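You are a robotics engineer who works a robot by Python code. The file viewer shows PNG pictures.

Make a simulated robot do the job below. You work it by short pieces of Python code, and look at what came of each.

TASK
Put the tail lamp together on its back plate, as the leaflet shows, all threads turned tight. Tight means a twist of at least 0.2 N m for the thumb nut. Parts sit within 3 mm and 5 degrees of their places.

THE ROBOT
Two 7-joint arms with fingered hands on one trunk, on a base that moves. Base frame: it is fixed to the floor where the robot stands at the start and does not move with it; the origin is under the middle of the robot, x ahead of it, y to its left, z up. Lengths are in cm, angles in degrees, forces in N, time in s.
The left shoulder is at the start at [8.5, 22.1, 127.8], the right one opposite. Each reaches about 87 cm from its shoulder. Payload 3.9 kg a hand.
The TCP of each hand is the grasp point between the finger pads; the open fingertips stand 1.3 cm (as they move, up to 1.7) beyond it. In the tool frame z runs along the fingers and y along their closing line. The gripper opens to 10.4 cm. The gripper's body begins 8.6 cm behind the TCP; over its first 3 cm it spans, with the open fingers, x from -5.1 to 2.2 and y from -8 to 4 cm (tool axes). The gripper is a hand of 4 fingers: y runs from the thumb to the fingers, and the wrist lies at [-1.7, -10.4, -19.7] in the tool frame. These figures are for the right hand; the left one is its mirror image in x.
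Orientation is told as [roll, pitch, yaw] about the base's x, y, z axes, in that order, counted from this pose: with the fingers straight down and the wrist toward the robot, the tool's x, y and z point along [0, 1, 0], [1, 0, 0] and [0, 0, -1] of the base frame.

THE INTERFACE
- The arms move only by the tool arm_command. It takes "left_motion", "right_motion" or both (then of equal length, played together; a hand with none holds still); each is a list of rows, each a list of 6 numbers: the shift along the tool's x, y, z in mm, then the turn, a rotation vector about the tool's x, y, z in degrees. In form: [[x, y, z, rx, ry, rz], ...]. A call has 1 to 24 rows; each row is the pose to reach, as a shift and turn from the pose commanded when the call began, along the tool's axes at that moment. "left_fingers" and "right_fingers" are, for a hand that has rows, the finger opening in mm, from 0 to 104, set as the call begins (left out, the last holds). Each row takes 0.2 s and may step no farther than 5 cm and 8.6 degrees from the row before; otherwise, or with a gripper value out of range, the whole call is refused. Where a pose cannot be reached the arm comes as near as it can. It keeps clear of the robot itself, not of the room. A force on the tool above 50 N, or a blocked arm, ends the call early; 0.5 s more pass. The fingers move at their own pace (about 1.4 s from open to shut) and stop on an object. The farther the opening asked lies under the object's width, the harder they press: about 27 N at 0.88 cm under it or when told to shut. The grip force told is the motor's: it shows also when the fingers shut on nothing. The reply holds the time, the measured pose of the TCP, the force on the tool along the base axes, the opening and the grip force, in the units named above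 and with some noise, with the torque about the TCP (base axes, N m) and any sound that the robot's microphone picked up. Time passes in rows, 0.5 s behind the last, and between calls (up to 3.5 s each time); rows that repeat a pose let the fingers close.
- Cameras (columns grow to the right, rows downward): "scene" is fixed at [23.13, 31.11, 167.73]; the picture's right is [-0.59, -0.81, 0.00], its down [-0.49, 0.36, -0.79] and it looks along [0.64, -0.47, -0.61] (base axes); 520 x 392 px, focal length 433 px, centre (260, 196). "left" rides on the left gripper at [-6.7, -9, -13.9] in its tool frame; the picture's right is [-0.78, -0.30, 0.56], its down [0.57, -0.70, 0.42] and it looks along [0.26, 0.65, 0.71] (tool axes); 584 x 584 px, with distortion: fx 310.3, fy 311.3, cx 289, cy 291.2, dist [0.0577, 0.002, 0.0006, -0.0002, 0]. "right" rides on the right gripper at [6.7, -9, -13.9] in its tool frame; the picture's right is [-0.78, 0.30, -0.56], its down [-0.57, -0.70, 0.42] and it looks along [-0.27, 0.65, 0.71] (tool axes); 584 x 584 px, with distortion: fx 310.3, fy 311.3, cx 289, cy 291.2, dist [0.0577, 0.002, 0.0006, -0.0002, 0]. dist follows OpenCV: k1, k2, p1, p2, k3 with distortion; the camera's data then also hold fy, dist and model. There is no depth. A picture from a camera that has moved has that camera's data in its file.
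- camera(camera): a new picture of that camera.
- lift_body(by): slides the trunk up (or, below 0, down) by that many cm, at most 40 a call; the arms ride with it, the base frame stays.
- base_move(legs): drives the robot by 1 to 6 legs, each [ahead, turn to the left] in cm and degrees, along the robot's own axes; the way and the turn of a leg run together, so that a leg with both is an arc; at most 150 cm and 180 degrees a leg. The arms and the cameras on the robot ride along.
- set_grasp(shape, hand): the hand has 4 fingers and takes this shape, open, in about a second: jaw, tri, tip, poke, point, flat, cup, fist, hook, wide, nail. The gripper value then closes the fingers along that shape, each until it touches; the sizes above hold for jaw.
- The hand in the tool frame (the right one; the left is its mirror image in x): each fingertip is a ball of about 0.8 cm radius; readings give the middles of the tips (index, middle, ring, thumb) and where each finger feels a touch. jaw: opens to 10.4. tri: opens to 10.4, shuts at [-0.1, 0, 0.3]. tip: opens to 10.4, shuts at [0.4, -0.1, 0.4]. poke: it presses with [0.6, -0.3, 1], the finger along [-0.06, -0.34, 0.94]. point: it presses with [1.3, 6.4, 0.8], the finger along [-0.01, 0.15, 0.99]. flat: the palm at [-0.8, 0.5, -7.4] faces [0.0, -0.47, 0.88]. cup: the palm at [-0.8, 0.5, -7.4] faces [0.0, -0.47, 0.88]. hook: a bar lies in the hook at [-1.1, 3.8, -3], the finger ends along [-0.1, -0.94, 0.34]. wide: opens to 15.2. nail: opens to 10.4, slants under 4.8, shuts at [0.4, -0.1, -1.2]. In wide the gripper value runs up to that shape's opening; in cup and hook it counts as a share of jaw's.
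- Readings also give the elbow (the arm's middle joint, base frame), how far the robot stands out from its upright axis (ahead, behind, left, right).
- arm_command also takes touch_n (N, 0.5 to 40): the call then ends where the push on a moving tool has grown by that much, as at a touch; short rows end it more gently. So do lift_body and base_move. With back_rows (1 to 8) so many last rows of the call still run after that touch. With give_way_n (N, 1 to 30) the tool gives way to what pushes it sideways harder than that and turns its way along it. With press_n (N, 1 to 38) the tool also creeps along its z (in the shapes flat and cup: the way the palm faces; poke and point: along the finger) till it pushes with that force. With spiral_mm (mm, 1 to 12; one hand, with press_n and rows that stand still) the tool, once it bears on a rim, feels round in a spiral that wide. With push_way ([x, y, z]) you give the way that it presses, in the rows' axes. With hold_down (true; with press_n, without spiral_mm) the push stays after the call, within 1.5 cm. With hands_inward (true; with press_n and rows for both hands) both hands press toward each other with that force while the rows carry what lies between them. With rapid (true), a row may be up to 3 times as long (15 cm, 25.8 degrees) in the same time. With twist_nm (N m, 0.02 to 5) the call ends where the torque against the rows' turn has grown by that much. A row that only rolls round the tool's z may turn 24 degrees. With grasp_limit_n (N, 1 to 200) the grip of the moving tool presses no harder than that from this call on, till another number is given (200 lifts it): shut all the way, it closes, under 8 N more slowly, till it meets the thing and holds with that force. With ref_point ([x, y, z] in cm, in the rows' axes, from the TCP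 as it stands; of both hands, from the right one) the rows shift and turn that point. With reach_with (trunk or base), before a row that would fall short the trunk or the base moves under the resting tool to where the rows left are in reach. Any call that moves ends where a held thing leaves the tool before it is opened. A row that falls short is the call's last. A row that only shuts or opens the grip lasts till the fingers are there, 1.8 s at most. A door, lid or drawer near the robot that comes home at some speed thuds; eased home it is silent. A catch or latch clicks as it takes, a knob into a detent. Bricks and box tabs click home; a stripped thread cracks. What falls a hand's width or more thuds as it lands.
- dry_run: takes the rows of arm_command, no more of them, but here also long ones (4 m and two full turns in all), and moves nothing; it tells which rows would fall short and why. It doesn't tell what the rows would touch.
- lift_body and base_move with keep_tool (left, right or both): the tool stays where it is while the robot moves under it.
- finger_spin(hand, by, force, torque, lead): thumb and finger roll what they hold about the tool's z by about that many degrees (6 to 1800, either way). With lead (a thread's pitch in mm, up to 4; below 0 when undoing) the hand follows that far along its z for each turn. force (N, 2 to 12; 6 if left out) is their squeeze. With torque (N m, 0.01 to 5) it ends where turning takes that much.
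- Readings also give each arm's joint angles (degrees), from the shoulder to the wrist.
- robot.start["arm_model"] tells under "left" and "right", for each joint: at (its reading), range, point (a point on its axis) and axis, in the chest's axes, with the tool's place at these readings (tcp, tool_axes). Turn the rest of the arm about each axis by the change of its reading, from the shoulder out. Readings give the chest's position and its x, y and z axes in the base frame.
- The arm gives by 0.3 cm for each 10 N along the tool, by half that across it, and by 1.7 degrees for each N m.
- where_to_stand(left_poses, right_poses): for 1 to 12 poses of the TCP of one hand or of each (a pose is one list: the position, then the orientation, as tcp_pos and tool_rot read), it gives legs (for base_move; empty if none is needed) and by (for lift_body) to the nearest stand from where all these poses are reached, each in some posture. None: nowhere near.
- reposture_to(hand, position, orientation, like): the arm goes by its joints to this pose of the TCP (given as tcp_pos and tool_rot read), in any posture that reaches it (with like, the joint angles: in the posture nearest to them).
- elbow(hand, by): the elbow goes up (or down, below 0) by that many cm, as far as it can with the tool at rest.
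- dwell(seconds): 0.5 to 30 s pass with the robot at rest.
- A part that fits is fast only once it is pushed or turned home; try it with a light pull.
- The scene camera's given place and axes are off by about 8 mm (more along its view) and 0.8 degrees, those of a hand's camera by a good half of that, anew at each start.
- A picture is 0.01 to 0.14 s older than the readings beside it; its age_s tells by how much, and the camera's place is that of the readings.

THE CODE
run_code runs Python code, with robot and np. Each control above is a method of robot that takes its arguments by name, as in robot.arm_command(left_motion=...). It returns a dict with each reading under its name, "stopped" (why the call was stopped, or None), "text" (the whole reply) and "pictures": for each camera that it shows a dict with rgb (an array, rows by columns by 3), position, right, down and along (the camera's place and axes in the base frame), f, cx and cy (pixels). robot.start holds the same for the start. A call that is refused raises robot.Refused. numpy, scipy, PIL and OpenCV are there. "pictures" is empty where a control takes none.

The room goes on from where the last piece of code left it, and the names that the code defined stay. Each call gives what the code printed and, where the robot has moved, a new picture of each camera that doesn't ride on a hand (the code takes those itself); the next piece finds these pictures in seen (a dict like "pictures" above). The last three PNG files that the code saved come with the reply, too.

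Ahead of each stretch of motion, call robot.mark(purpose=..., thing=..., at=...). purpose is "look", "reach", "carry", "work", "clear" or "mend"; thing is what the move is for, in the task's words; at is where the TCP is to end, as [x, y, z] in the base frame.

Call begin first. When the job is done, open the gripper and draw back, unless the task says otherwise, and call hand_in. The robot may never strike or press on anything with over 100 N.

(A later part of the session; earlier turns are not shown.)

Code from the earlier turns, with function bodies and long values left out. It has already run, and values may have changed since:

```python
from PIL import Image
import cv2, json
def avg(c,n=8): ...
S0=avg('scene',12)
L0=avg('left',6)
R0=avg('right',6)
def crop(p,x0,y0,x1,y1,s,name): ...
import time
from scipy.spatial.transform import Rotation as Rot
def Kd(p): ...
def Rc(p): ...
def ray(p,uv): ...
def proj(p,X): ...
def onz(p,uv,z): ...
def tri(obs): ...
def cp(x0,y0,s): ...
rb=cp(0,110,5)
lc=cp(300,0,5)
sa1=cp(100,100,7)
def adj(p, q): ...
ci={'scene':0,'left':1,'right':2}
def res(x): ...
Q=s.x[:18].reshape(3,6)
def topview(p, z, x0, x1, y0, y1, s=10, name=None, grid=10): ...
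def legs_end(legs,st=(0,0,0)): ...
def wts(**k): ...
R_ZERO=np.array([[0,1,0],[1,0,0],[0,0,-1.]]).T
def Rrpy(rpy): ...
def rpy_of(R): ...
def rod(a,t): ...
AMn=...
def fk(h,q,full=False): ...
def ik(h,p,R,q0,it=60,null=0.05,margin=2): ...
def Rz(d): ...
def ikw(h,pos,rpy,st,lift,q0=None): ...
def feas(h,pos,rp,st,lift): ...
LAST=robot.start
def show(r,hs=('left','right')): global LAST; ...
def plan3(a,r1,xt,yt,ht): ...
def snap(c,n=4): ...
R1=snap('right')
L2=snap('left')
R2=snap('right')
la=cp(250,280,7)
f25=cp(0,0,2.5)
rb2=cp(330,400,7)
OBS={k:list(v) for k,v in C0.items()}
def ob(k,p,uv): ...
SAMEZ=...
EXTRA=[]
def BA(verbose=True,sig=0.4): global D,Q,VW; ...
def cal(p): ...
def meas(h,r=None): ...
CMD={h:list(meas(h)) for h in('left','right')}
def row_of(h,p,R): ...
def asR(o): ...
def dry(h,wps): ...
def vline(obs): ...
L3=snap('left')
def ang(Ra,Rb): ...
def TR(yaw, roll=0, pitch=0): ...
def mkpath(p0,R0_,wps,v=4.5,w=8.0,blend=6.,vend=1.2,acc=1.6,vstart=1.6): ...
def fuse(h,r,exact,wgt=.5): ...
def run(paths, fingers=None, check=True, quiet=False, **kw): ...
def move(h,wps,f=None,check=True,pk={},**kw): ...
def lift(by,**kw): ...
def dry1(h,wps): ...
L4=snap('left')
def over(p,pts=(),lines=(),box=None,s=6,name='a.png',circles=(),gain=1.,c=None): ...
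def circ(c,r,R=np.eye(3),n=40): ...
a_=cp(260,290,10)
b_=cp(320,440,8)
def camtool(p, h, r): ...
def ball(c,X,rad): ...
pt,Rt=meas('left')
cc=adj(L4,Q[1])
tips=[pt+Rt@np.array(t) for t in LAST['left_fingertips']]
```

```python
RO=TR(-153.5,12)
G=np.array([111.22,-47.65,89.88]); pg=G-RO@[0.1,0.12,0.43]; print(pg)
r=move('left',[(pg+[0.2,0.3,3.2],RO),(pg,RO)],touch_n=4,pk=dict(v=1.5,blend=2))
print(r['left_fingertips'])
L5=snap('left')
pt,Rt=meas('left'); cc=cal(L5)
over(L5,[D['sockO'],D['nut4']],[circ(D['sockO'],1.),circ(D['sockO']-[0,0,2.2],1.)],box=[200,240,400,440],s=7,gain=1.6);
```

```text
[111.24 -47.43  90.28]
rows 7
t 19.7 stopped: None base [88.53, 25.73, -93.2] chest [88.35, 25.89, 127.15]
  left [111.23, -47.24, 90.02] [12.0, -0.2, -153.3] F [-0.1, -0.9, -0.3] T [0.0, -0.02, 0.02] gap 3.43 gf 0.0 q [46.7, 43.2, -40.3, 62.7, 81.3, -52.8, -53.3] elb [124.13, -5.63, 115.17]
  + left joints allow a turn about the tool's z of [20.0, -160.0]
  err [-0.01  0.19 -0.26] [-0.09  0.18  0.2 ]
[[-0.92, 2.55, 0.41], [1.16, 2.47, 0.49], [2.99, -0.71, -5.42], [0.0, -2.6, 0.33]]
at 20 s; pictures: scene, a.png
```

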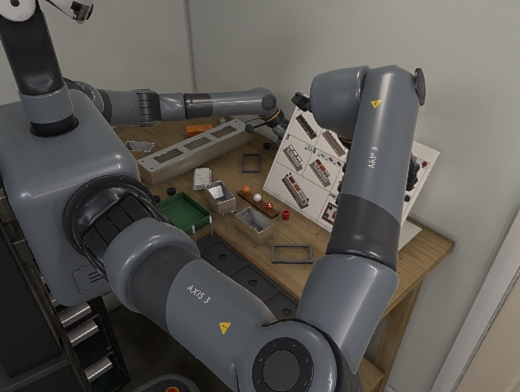

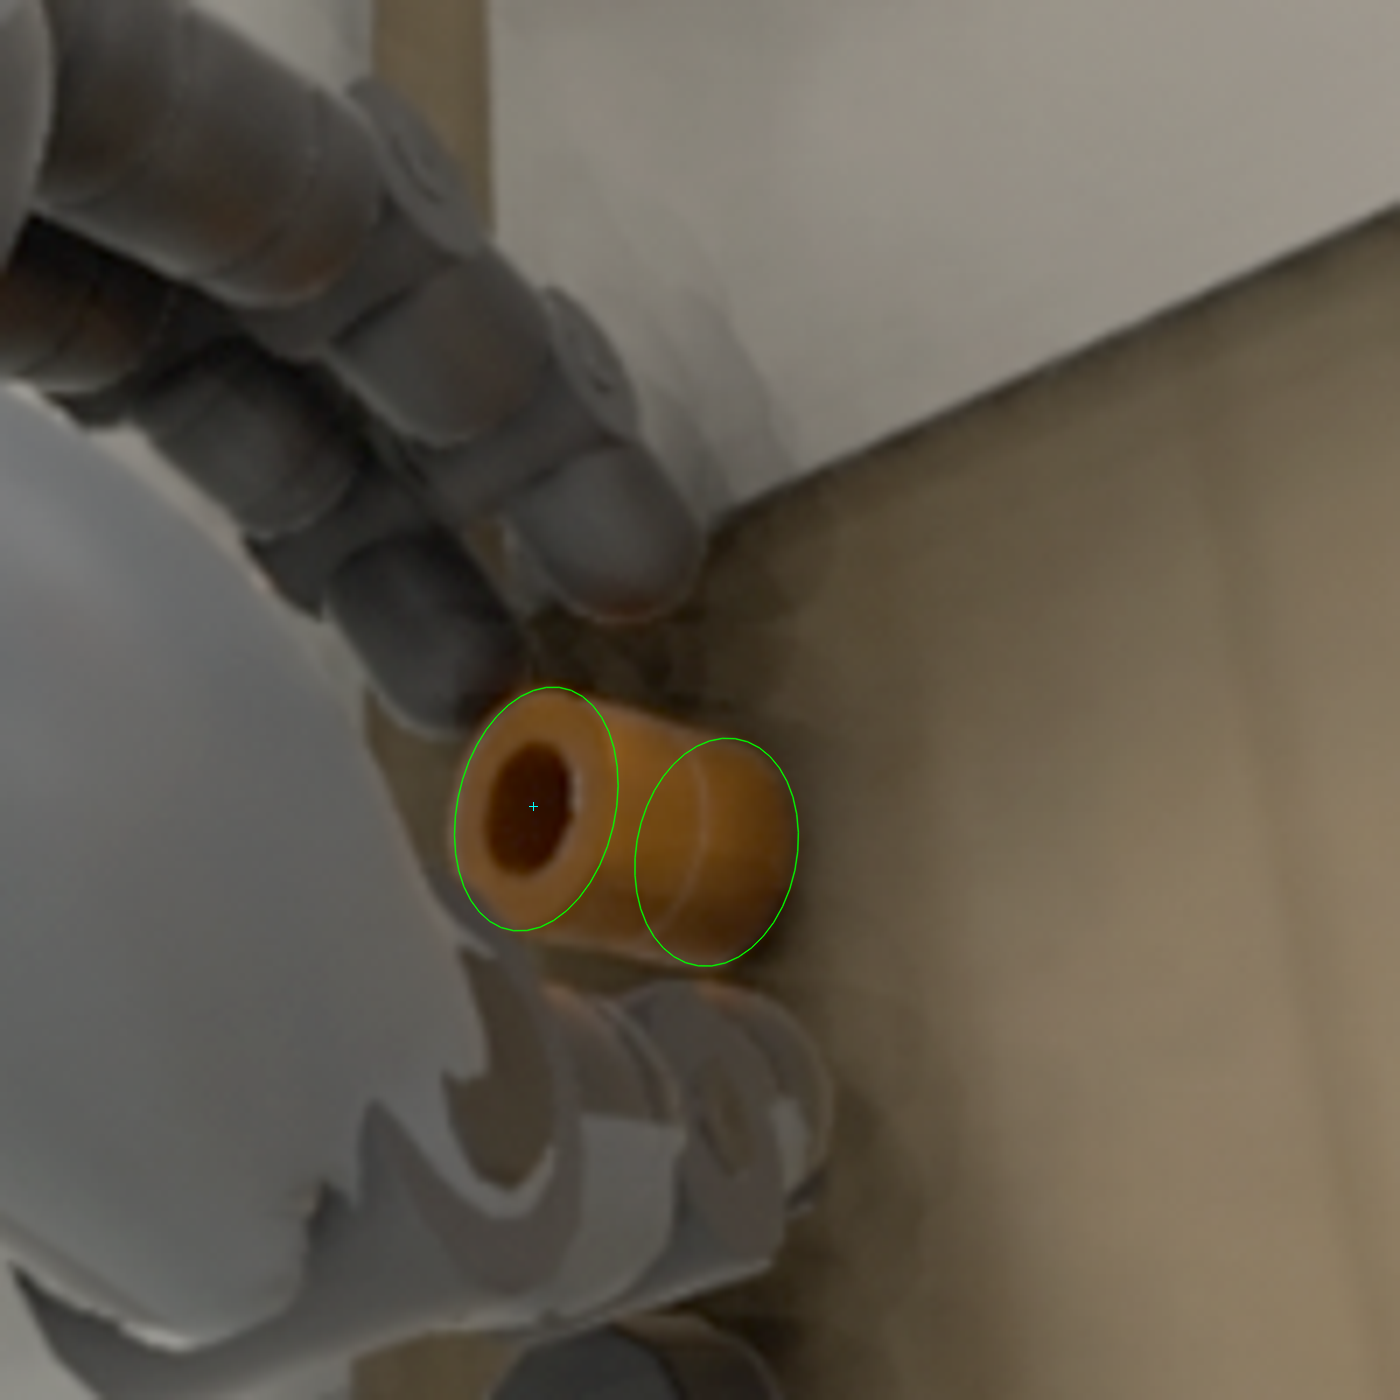

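```python
def nomR(h):
    s=-1 if h=='right' else 1
    ps=[(L0,robot.start)] if h=='left' else [(R0,robot.start)]
    return Rc(ps[0][0])@R_ZERO if False else None
# nominal mount rotation: average of the start picture (tool exactly at rpy 0 in the chest frame) and its mirror image
ML=Rc(L0)@Rz(0)@AMn['left']['R']; MR=Rc(R0)@AMn['right']['R']
print(np.round(ML,4),np.round(MR,4),sep='\n')
MRm=np.diag([-1,1,1])@MR@np.diag([-1,1,1]); M=(ML+MRm)/2; U,_,V=np.linalg.svd(M); ML=U@V; MR=np.diag([-1,1,1])@ML@np.diag([-1,1,1])
MNT={'left':(np.array([-6.7,-9,-13.9]),ML),'right':(np.array([6.7,-9,-13.9]),MR)}
def toolcam(p):
    t,M=MNT[p['cam']]; Rt=Rc(p).T@M; return p['position']-Rt@t,Rt
def toolfk(h,r):
    p,R=fk(h,r[h+'_joint angles']); C=np.array(r['chest axes']).T; return np.array(r['chest position'])+C@p,C@R
for p in (L0,L2,L3,L4,L5,R0,R2):
    a,b=toolcam(p); print(p['cam'],a,rpy_of(b))
a,b=toolfk('left',LAST); print('fk',a,rpy_of(b), np.array(LAST['chest axes']))
```

```text
[[-0.78 -0.3   0.56]
 [ 0.57 -0.7   0.43]
 [ 0.26  0.65  0.71]]
[[-0.78  0.29 -0.56]
 [-0.57 -0.7   0.43]
 [-0.27  0.65  0.71]]
left [ 56.52  21.92 117.42] [-0.02  0.02 -0.04]
left [107.11 -31.58 117.24] [ -0.04   0.18 -93.19]
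left [107.07 -31.62 117.24] [ -0.04   0.18 -93.19]
left [115.59 -45.46  97.04] [  14.94    0.24 -153.27]
left [111.29 -47.25  90.15] [  12.02   -0.14 -153.28]
right [ 46.56 -26.22 123.18] [-0.   -0.03 -0.08]
right [ 59.53 -19.14 123.12] [ -0.09   0.12 -93.33]
fk [111.25 -47.18  89.9 ] [  11.98   -0.17 -153.31] [[-0.06 -1.   -0.  ]
 [ 1.   -0.06  0.  ]
 [-0.   -0.    1.  ]]
at 20 s; pictures: none, as the robot has not moved
```

```python
def meas(h,r=None):
    r=r or LAST
    p=robot.camera(camera=h)['pictures'][h]; p['cam']=h; a,Ra=toolcam(p)
    b,Rb=np.array(r[h+'_tcp_pos'],float),Rrpy(r[h+'_tool_rot'])
    return .8*a+.2*b,Rot.from_rotvec(.3*Rot.from_matrix(Rb@Ra.T).as_rotvec()).as_matrix()@Ra
def grip(h,f,n=1,**kw):
    r=robot.arm_command(**{h+'_motion':[[0,0,0,0,0,0]]*n,h+'_fingers':f},**kw); show(r,[h]); print('  tips',r[h+'_fingertips']); return r
CMD['left'][0]=meas('left')[0]
r=grip('left',0,grasp_limit_n=12)
L6=snap('left')
over(L6,[D['sockO']],[circ(D['sockO'],1.),circ(D['sockO']-[0,0,2.2],1.)],box=[220,280,360,420],s=10,gain=1.6);
```

```text
t 21.2 stopped: None base [88.53, 25.73, -93.2] chest [88.35, 25.9, 127.15]
  left [111.25, -47.25, 90.06] [12.0, -0.2, -153.3] F [0.5, -0.3, 0.9] T [-0.03, 0.0, -0.01] gap 1.09 gf 7.9 q [46.7, 43.2, -40.3, 62.8, 81.3, -52.8, -53.3] elb [124.13, -5.63, 115.17]
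  + left_mean force [0.0, -0.18, 0.16]
  + left_touch [[-0.35, 0.37, 0.5], [0.86, 0.72, 0.37], None, [0.07, -1.15, 0.26]]
  + right_mean force [0.05, 0.08, 0.12]
  + left joints allow a turn about the tool's z of [20.0, -160.0]
  tips [[-0.74, 1.05, 0.37], [1.14, 1.24, 0.41], [2.96, -0.73, -5.54], [-0.04, -1.74, 0.37]]
at 21 s; pictures: scene, a.png
```

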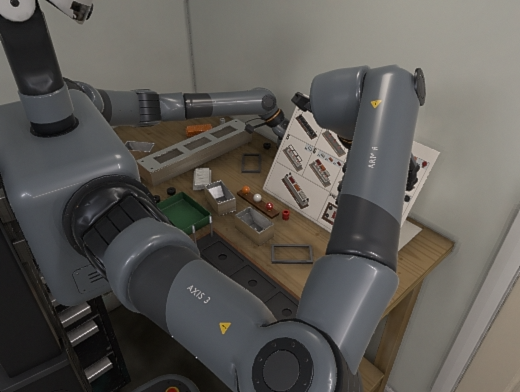

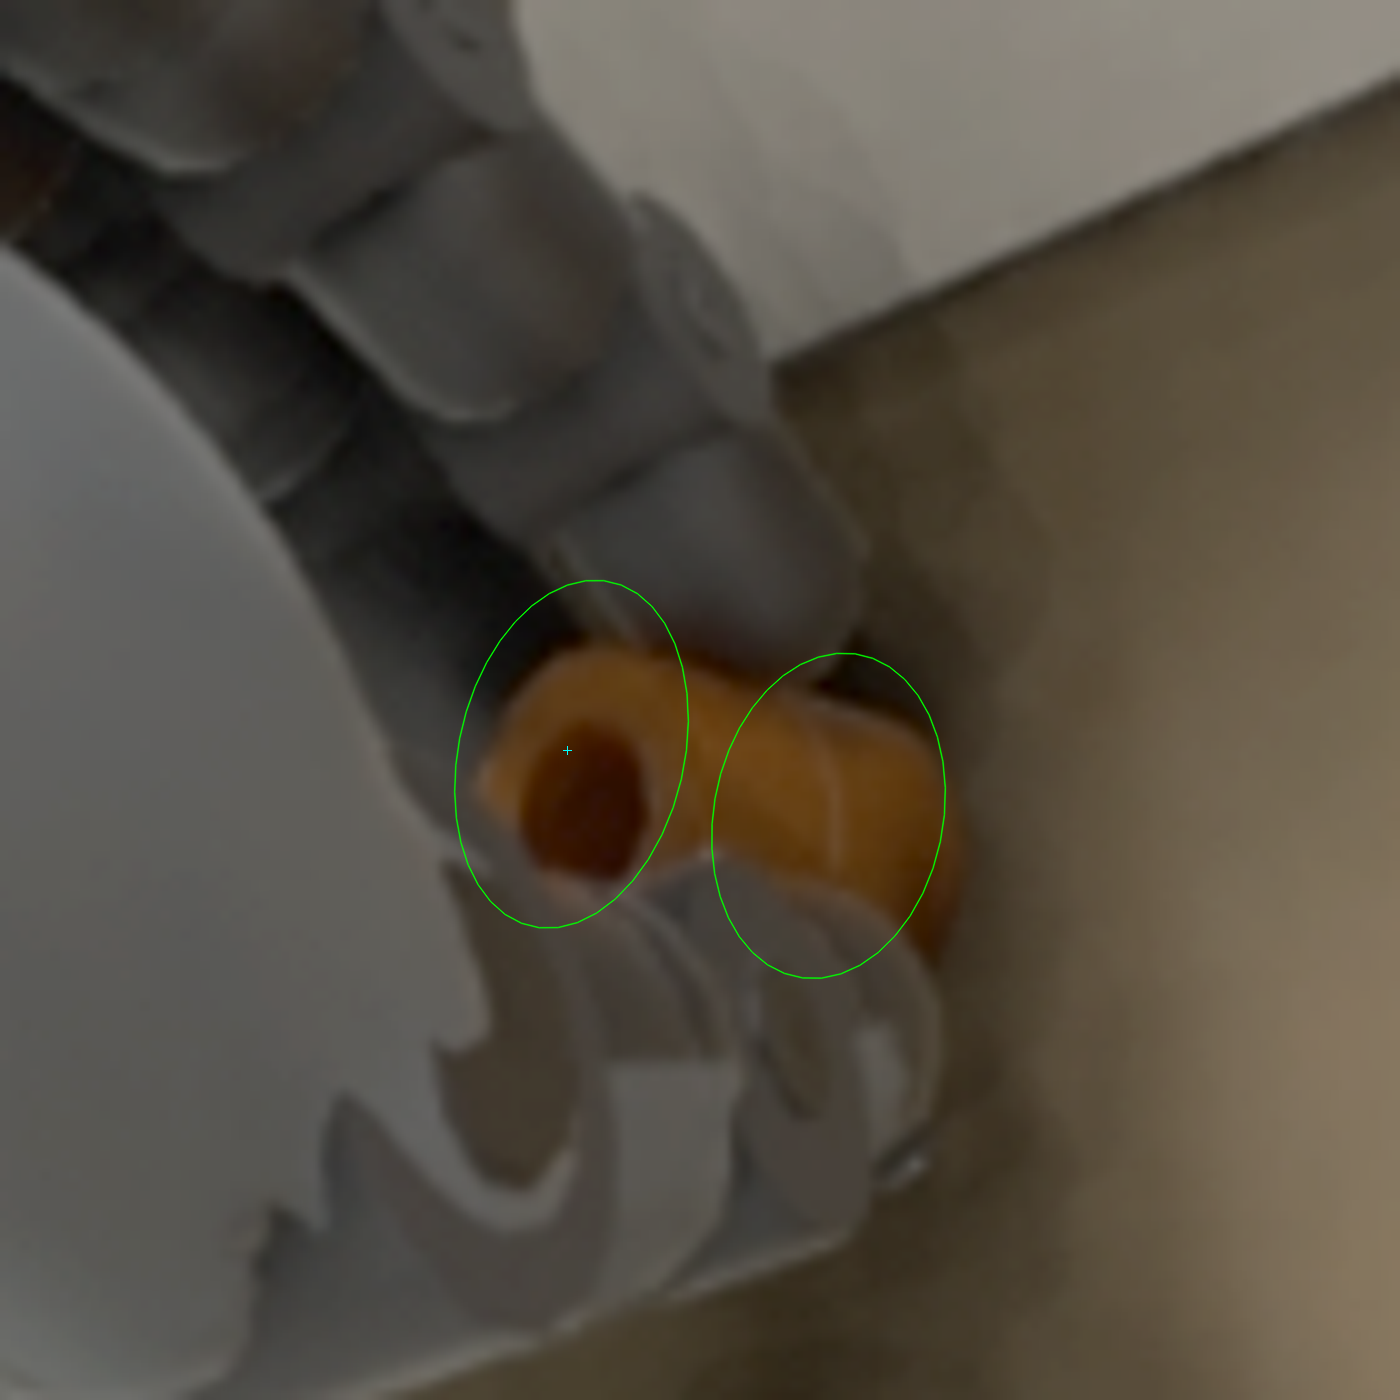

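```python
ob('sockO',L5,cp(200,240,7)(529,808))
pt,Rt=toolcam(L6); Xs=onz(cal(L6),cp(220,280,10)(585,805),D['sockO'][2]); print(Xs)
HELD=Rt.T@(Xs-[0,0,2.2]-pt); HAX=Rt.T@[0,0,1]; print('bottom in tool',HELD,HAX)
Rp=TR(-120,12); pp=D['h2']+[0,0,2.6]-Rp@HELD; print(pp)
robot.mark(purpose='carry',thing='orange socket',at=list(map(float,pp-[0,0,3.2])))
p0=CMD['left'][0]
r=move('left',[(p0+[0.2,0.3,3.6],RO),([116,-43,99],RO),([108,-26,104],TR(-145,12)),([84,-13,103],TR(-124,12)),(pp+[0,0,3],Rp),(pp,Rp)],pk=dict(blend=5))
print(r['left_fingertips'])
L7=snap('left')
crop(L7,0,0,584,584,2.5,'a.png')
```

```text
[111.55 -47.47  90.33]
bottom in tool [-0.14 -0.13  2.08] [ 0.21  0.   -0.98]
[76.97 -7.47 94.68]
rows 18
t 25.6 stopped: None base [88.53, 25.73, -93.2] chest [88.38, 25.79, 127.19]
  left [77.13, -7.4, 94.51] [12.1, -0.1, -120.1] F [0.1, 0.4, 0.5] T [-0.04, 0.03, 0.01] gap 1.03 gf 8.6 q [30.5, 15.4, -80.9, 122.9, -6.9, -102.8, 59.0] elb [112.93, 1.01, 102.75]
  + left_touch [[-0.29, 0.43, 0.38], [1.04, 0.72, 0.3], None, [0.13, -1.0, 0.37]]
  + left joints allow a turn about the tool's z of [260.0, -40.0]
  err [ 0.11  0.02 -0.07] [-0.1  -0.1   0.02]
[[-0.72, 0.92, 0.29], [1.14, 1.24, 0.41], [2.91, -0.42, -6.32], [-0.01, -1.55, 0.29]]
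at 26 s; pictures: scene, a.png
```

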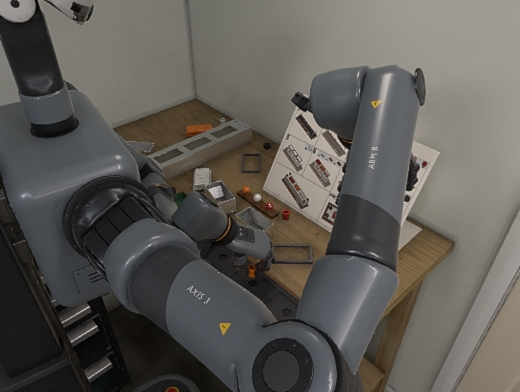

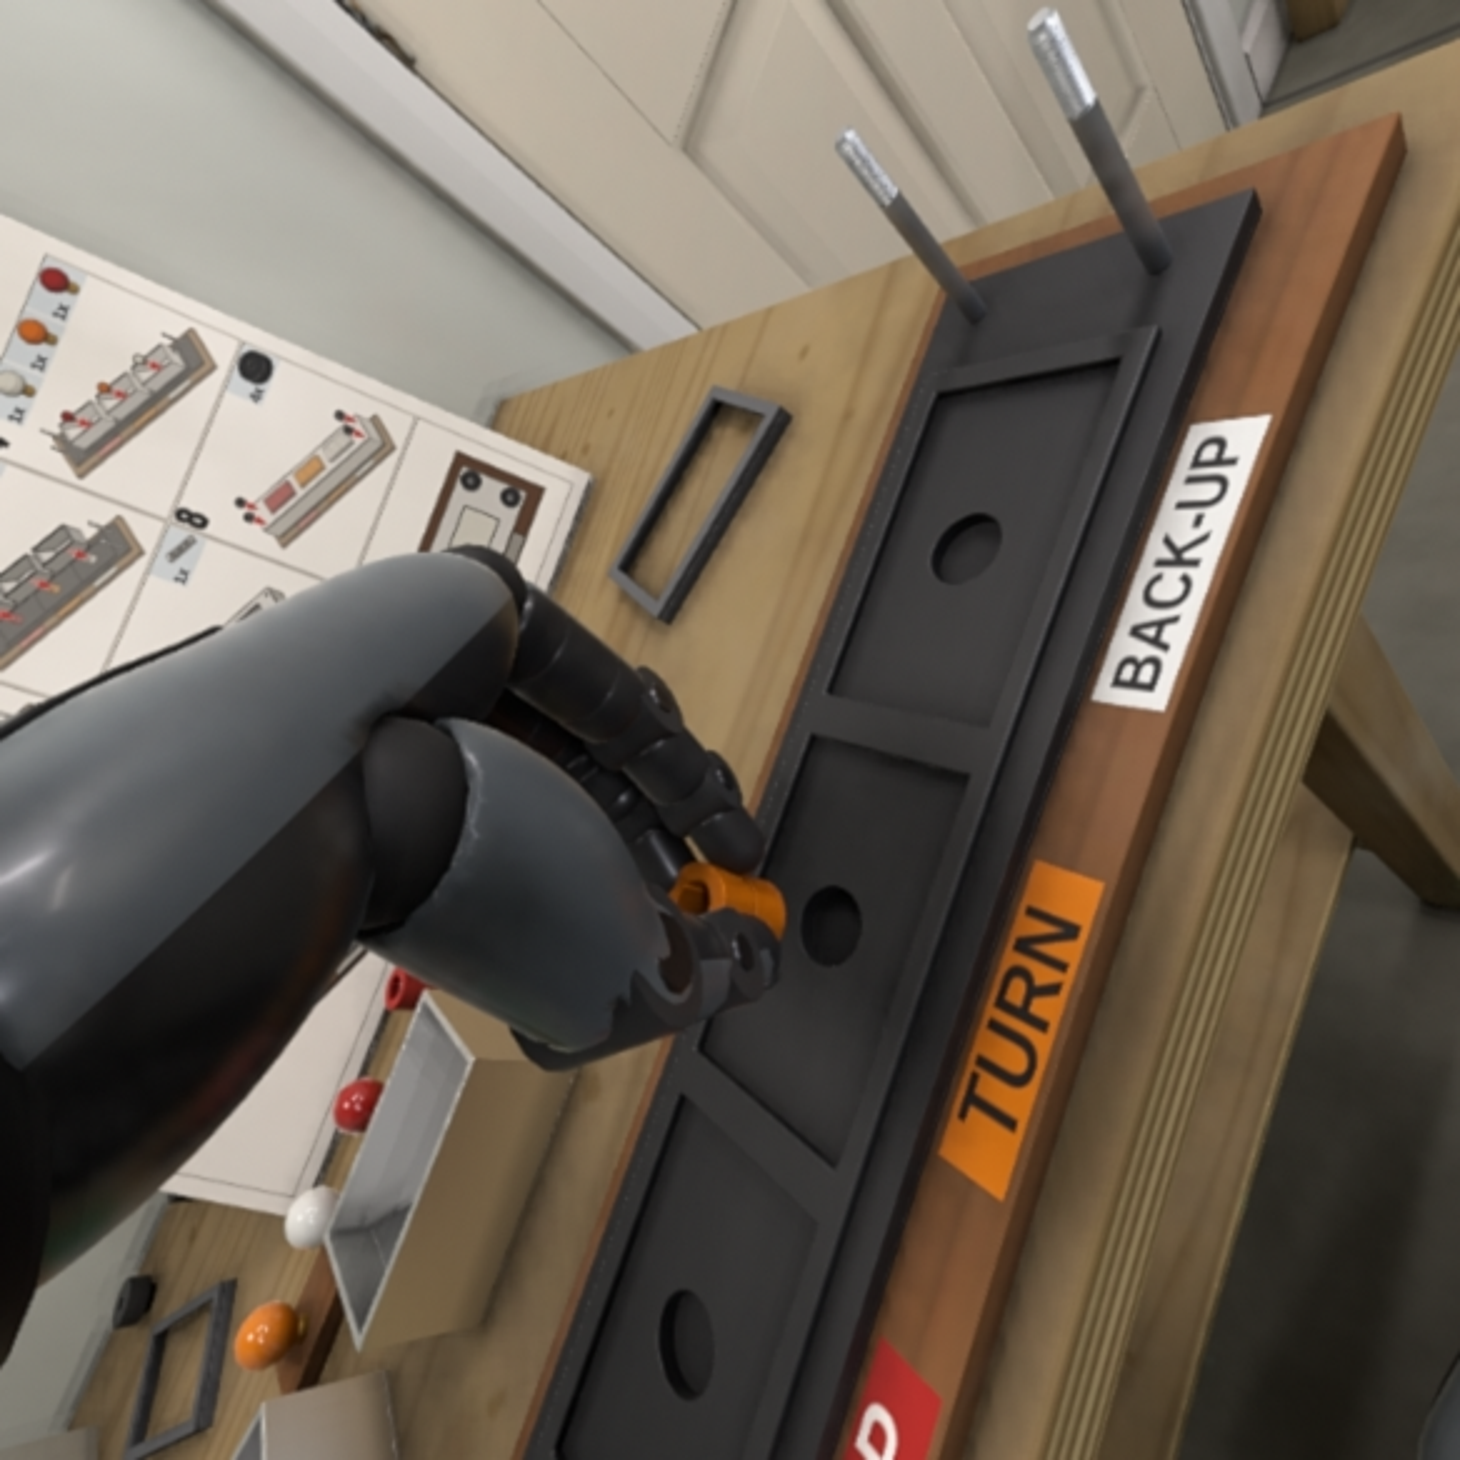

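```python
over(L7,box=[310,0,570,310],s=5,gain=1.8,name='a.png');over(L7,box=[240,280,450,490],s=7,gain=2,name='b.png');over(L7,box=[190,420,400,584],s=7,gain=2,name='c.png');
```

```text
at 26 s; pictures: a.png, b.png, c.png
```

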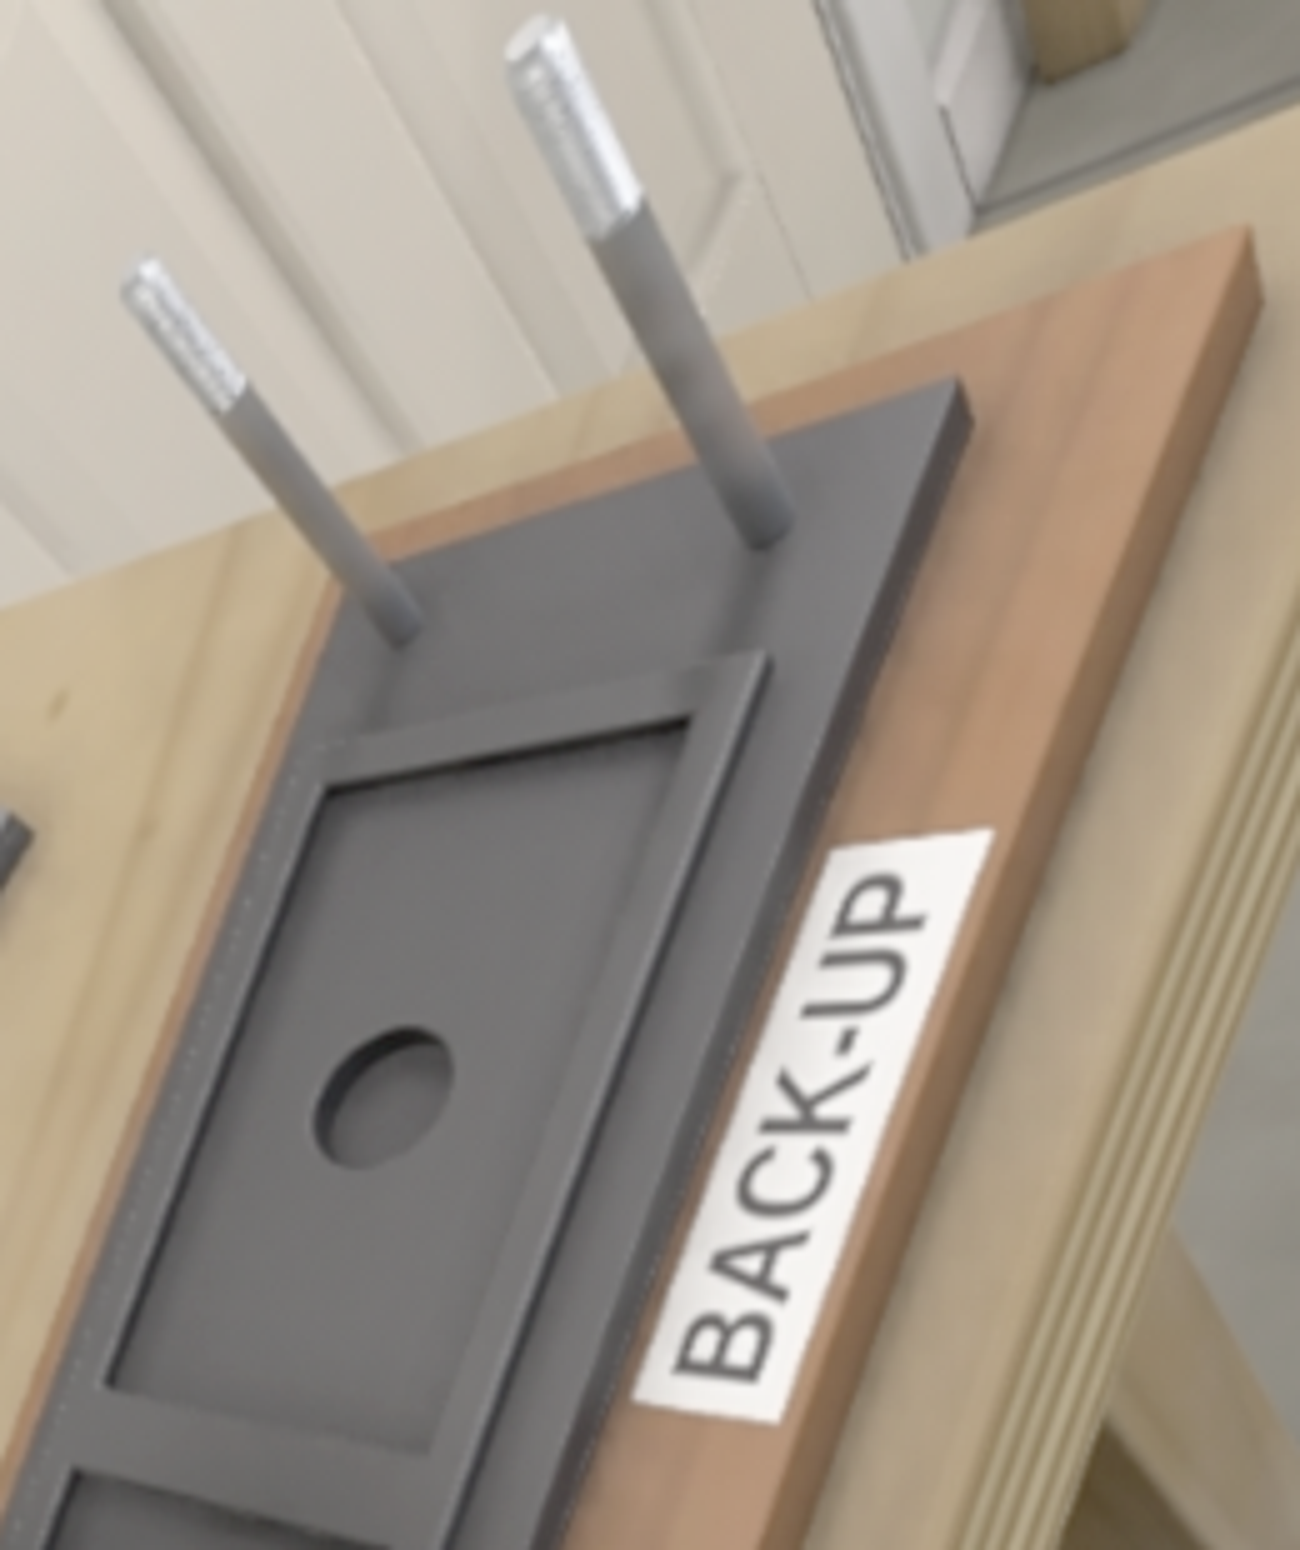

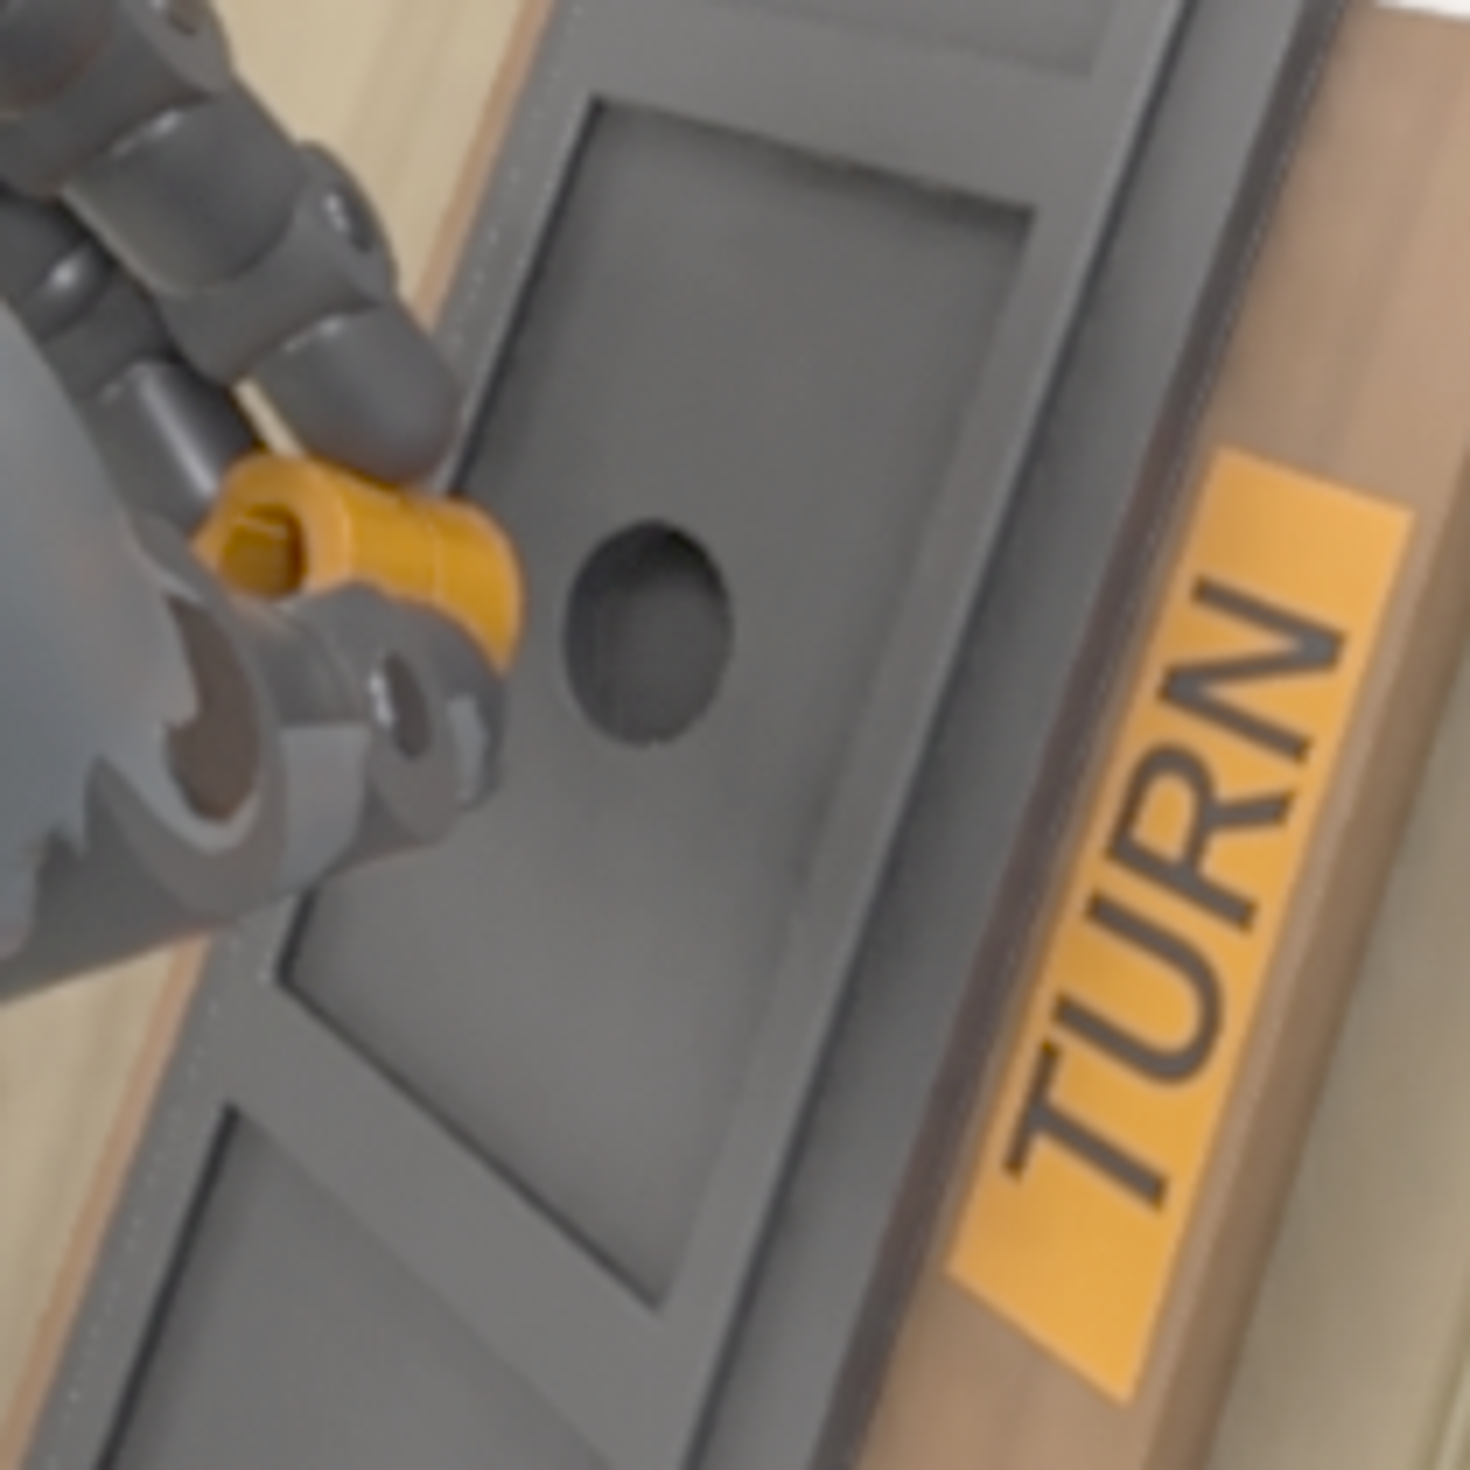

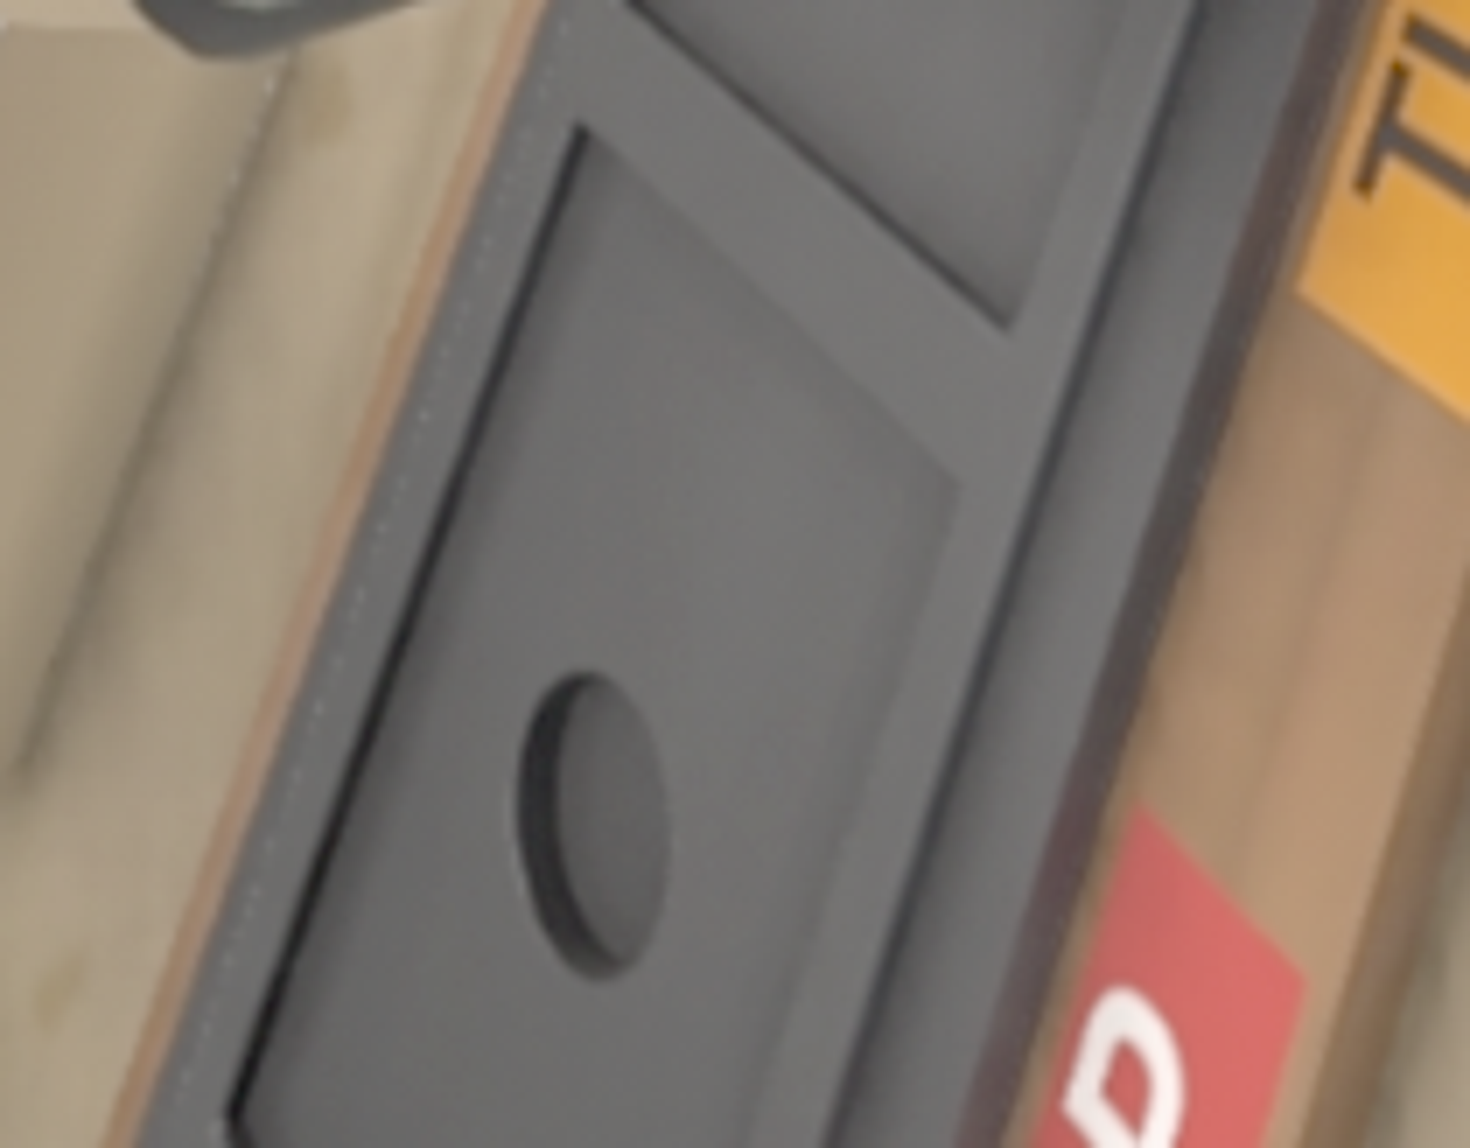

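```python
A_=cp(310,0,5);B_=cp(240,280,7);C_=cp(190,420,7)
for k,uv in [('studC',A_(534,38)),('studD',A_(142,273)),('sbC',A_(768,522)),('sbD',A_(400,625)),('bNR',A_(1250,225)),('p3NR',A_(695,714)),('p3FR',A_(323,790)),('p3FL',A_(105,1384)),('p3NL',A_(432,1452)),('h3',A_(384,1097)),
 ('l3FR',A_(830,850)),('l3NR',A_(995,828)),('l3NL',A_(779,1422)),('l3FL',A_(633,1398)),('p2FR',B_(594,95)),('p2NR',B_(1035,208)),('p2NL',B_(660,1312)),('p2FL',B_(275,980)),('h2',B_(649,633)),
 ('l2FR',B_(1222,446)),('l2NR',B_(1416,512)),('l2NL',B_(1127,1405)),('l2FL',B_(945,1270)),('p1FR',B_(229,1101)),('p1NR',C_(960,482)),('h1',C_(593,824)),('l1FR',C_(1140,802)),('l1NR',C_(1309,982)),('p1FL',C_(225,1118)),('bo',f25(267,1336)),('leafBR',f25(594,474))]: ob(k,L7,uv)
for k,uv in [('l2FL',(890,950)),('l2FR',(1102,1055)),('l2NR',(1053,1100)),('l2NL',(840,988)),('l1FR',(783,900)),('l1NR',(745,932)),('l3FL',(1250,1130)),('l3NL',(1190,1176)),('p1FL',(785,617)),('p1FR',(1036,705)),('p1NL',(645,745)),('p2FL',(1080,720)),('p2NL',(900,863)),('p3NL',(1265,1030))]: ob(k,L0,lc(*uv))
for k,uv in [('l3NL',(518,573)),('l3FL',(570,600)),('l3NR',(373,722)),('l2NL',(700,385)),('l2FL',(741,410)),('l2FR',(635,530)),('l2NR',(588,502))]: ob(k,R0,rb(*uv))
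for k,uv in [('p3FR',(255,1236)),('p3NR',(166,1412))]: ob(k,R2,f25(*uv))
PK=[f'p{i}{c}' for i in (1,2,3) for c in('FL','FR','NL','NR')]; LK=[k for k in OBS if k[0]=='l' and k[1] in'123']
SAMEZ+= [tuple(PK),tuple(LK)]
SAMEZ[1]=('h1','h2','h3','sbC','sbD')
def pframe(Dd):
    u=Dd['h1']-Dd['h3'];u[2]=0;sp=np.linalg.norm(u)/2;u=u/(2*sp);return (Dd['h1']+Dd['h2']+Dd['h3'])/3,np.array([u,[-u[1],u[0],0],[0,0,1]]).T,sp
def platecon(Dd,Qq):
    c,R,sp=pframe(Dd); loc=lambda k:R.T@(Dd[k]-c); r=list(loc('h2')[:2])
    a=np.array([(loc(k)[:2]-[sp*(2-int(k[1])),0])*[1 if k[3]=='L' else -1,1 if k[2]=='N' else -1] for k in PK]); r+=list((a-a.mean(0)).ravel())
    b=np.array([loc(k)[:2]*s for k,s in[('studA',(1,1)),('studB',(1,-1)),('studC',(-1,1)),('studD',(-1,-1)),('sbC',(-1,1)),('sbD',(-1,-1))]]); r+=list((b-b.mean(0)).ravel())
    return np.array(r)/.015
EXTRA[:]=[platecon]
t0=time.time(); BA(['h1','h2','h3','studA','studC','studD','sbC','p1FL','p2FR','p3NR','l2NL','bNR','sockR','sockW','sockO','bo','bw','br','knot1','leafBL','leafBR','tNR']); print(time.time()-t0)
PC,PR,SP=pframe(D); loc=lambda X:PR.T@(X-PC); print(PC,np.degrees(np.arctan2(PR[1,0],PR[0,0])),SP,loc(D['p2NL']),loc(D['studA']))
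print('view corr',cal(L7)['position']-adj(L7,Q[1])['position'])
```

```text
cost 122.0 Q
 [[ 0.8  -0.15  1.05 -1.02  0.34  0.04]
 [ 0.28 -0.25 -0.49  0.05 -0.26 -0.52]
 [-0.28 -0.56  0.02  0.52 -0.72  0.01]] 
sd [0.13 0.09 0.15 0.08 0.08 0.07 0.13 0.12 0.16 0.08 0.09 0.09]
studA [95.38 -2.84 96.82] +- [0.08 0.07 0.2 ] [0.2, 0.0, 0.7]
studC [58.5  -7.02 96.81] +- [0.05 0.06 0.2 ] [0.4, 1.1, 0.5, 0.3]
studD [ 59.1  -12.17  96.79] +- [0.05 0.06 0.2 ] [0.3, 0.6, 0.4, 0.7]
h1 [88.15 -6.26 90.06] +- [0.07 0.06 0.2 ] [0.1, 0.4, 0.2, 0.6]
h2 [77.24 -7.51 90.04] +- [0.06 0.06 0.2 ] [0.3, 0.1, 0.2, 0.7]
h3 [66.32 -8.75 90.04] +- [0.05 0.05 0.2 ] [0.5, 0.0, 0.4, 0.5]
bo [106.4  -25.76  90.49] +- [0.07 0.07 0.2 ] [0.4, 0.2, 0.4, 0.1, 0.6, 0.2]
bw [101.43 -26.33  90.49] +- [0.07 0.07 0.2 ] [0.2, 0.1, 0.1, 0.1, 0.2]
br [ 96.51 -26.91  90.48] +- [0.07 0.07 0.2 ] [0.2, 0.2, 0.2, 0.1]
tNR [52.53 -2.87 87.66] +- [0.07 0.07 0.22] [0.3, 0.2]
bNR [55.21 -3.86 89.1 ] +- [0.06 0.06 0.2 ] [0.6, 0.0, 0.2]
sockR [ 91.99 -29.08  90.35] +- [0.07 0.07 0.21] [0.1, 0.2, 0.0]
leafBL [105.94 -31.44  88.51] +- [0.07 0.07 0.21] [0.6, 0.4, 0.5, 0.1, 0.1]
leafBR [ 64.32 -37.03  88.45] +- [0.07 0.1  0.22] [0.9, 0.4, 0.2, 0.6]
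sockO [111.23 -47.69  90.34] +- [0.08 0.11 0.21] [0.0, 0.4, 0.2, 0.0]
sockW [146.37 -42.88  90.35] +- [0.18 0.15 0.21] [0.2, 0.7]
knot1 [118.36 -45.07  87.94] +- [0.08 0.13 0.24] [0.1, 0.3, 0.8]
sbC [58.5  -7.04 90.09] +- [0.05 0.06 0.2 ] [0.5]
p3NR [61.2  -6.57 90.38] +- [0.05 0.05 0.2 ] [0.3, 1.0]
p2FR [ 72.73 -10.78  90.38] +- [0.05 0.06 0.2 ] [0.1]
l2NL [80.07 -1.17 89.3 ] +- [0.07 0.06 0.2 ] [0.1, 0.3, 0.8]
p1FL [93.26 -8.45 90.37] +- [0.08 0.07 0.2 ] [0.7, 0.6]
5.02002477645874
[77.24 -7.5  90.04] 6.4941265647470505 10.980859561863465 [4.85 2.74 0.35] [18.56  2.59  6.78]
view corr [0.01 0.02 0.07]
at 26 s; pictures: none, as the robot has not moved
```

```python
def toolfit(p):
    # tool pose consistent with the picture's fitted camera pose
    c=cal(p); c0=adj(p,Q[ci[p['cam']]]); pt,Rt=toolcam(p)
    dR=Rc(c).T@Rc(c0); return c['position']+dR@(pt-c0['position']),dR@Rt
def frame_of(ax):
    a=np.cross(ax,[1,0,0.]);a/=np.linalg.norm(a);return np.array([a,np.cross(ax,a),ax]).T
pt,Rt=toolfit(L7); bot=pt+Rt@HELD; ax=Rt@HAX; print(pt,bot,ax,bot-D['h2'])
top=onz(cal(L7),B_(262,553),bot[2]+2.2); print('top',top,top-bot)
Fx=frame_of(ax)
over(L7,[bot+2.2*ax],[circ(bot,1,Fx),circ(bot+2.2*ax,1,Fx),circ(bot+2.2*ax,.55,Fx),circ(D['h2'],1.05),circ(D['h2']-[0,0,.5],1.05)],box=[255,325,360,400],s=14,gain=2);
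```

```text
[77.07 -7.46 94.71] [77.39 -7.5  92.66] [-0. -0.  1.] [0.16 0.   2.61]
top [77.4  -7.69 94.86] [ 0.   -0.18  2.2 ]
at 26 s; pictures: a.png
```

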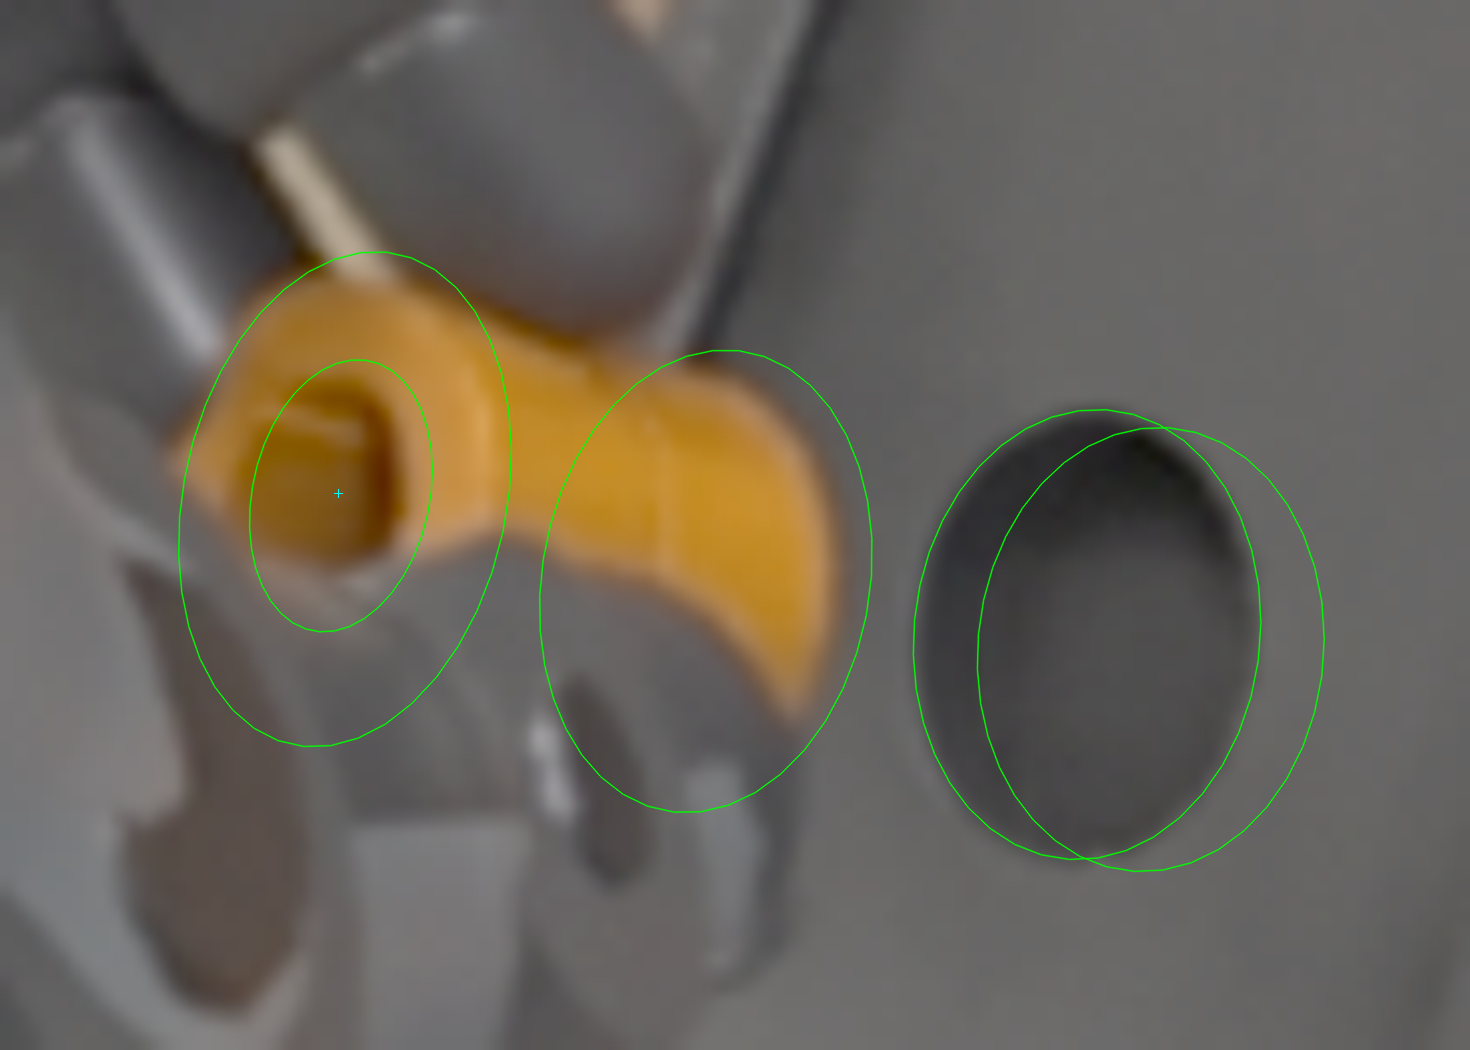

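```python
top=onz(cal(L7),cp(255,325,14)(311,512),bot[2]+2.2); bot2=top-[0,0,2.2]; d=D['h2']-bot2; print(d)
p0=CMD['left'][0].copy(); R_=CMD['left'][1]
r=move('left',[(p0+[d[0],d[1],d[2]+.9],R_),(p0+[d[0],d[1],d[2]-.75],R_)],touch_n=3,pk=dict(v=.6,blend=.4,vend=.25,vstart=.6,acc=.15))
print(CMD['left'][0]-p0)
L8=snap('left')
over(L8,[],[circ(D['h2'],1.05)],box=[245,315,350,390],s=14,gain=2);
```

```text
[-0.29  0.11 -2.61]
rows 7
t 27.6 stopped: stopped in row 7 (left hand): the force on the tool changed by as much as was asked; the commanded pose now lies on the row's line, as far along as the tool got base [88.53, 25.73, -93.2] chest [88.15, 25.8, 127.19]
  left [76.55, -7.49, 91.96] [12.1, -0.1, -120.1] F [0.5, 0.1, -0.2] T [-0.01, -0.02, 0.0] gap 1.01 gf 10.0 q [29.8, 16.1, -83.0, 119.6, -8.1, -98.9, 61.1] elb [113.3, 1.83, 102.7]
  + left_touch [[-0.34, 0.38, 0.4], [1.04, 0.68, 0.33], None, [0.07, -0.98, 0.32]]
  + left joints allow a turn about the tool's z of [260.0, -40.0]
  + stopped in row 7 (left hand) the force on the tool changed by as much as was asked; the commanded pose now lies on the row's line, as far along as the tool got
[-0.28  0.07 -2.67]
at 28 s; pictures: scene, a.png
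```

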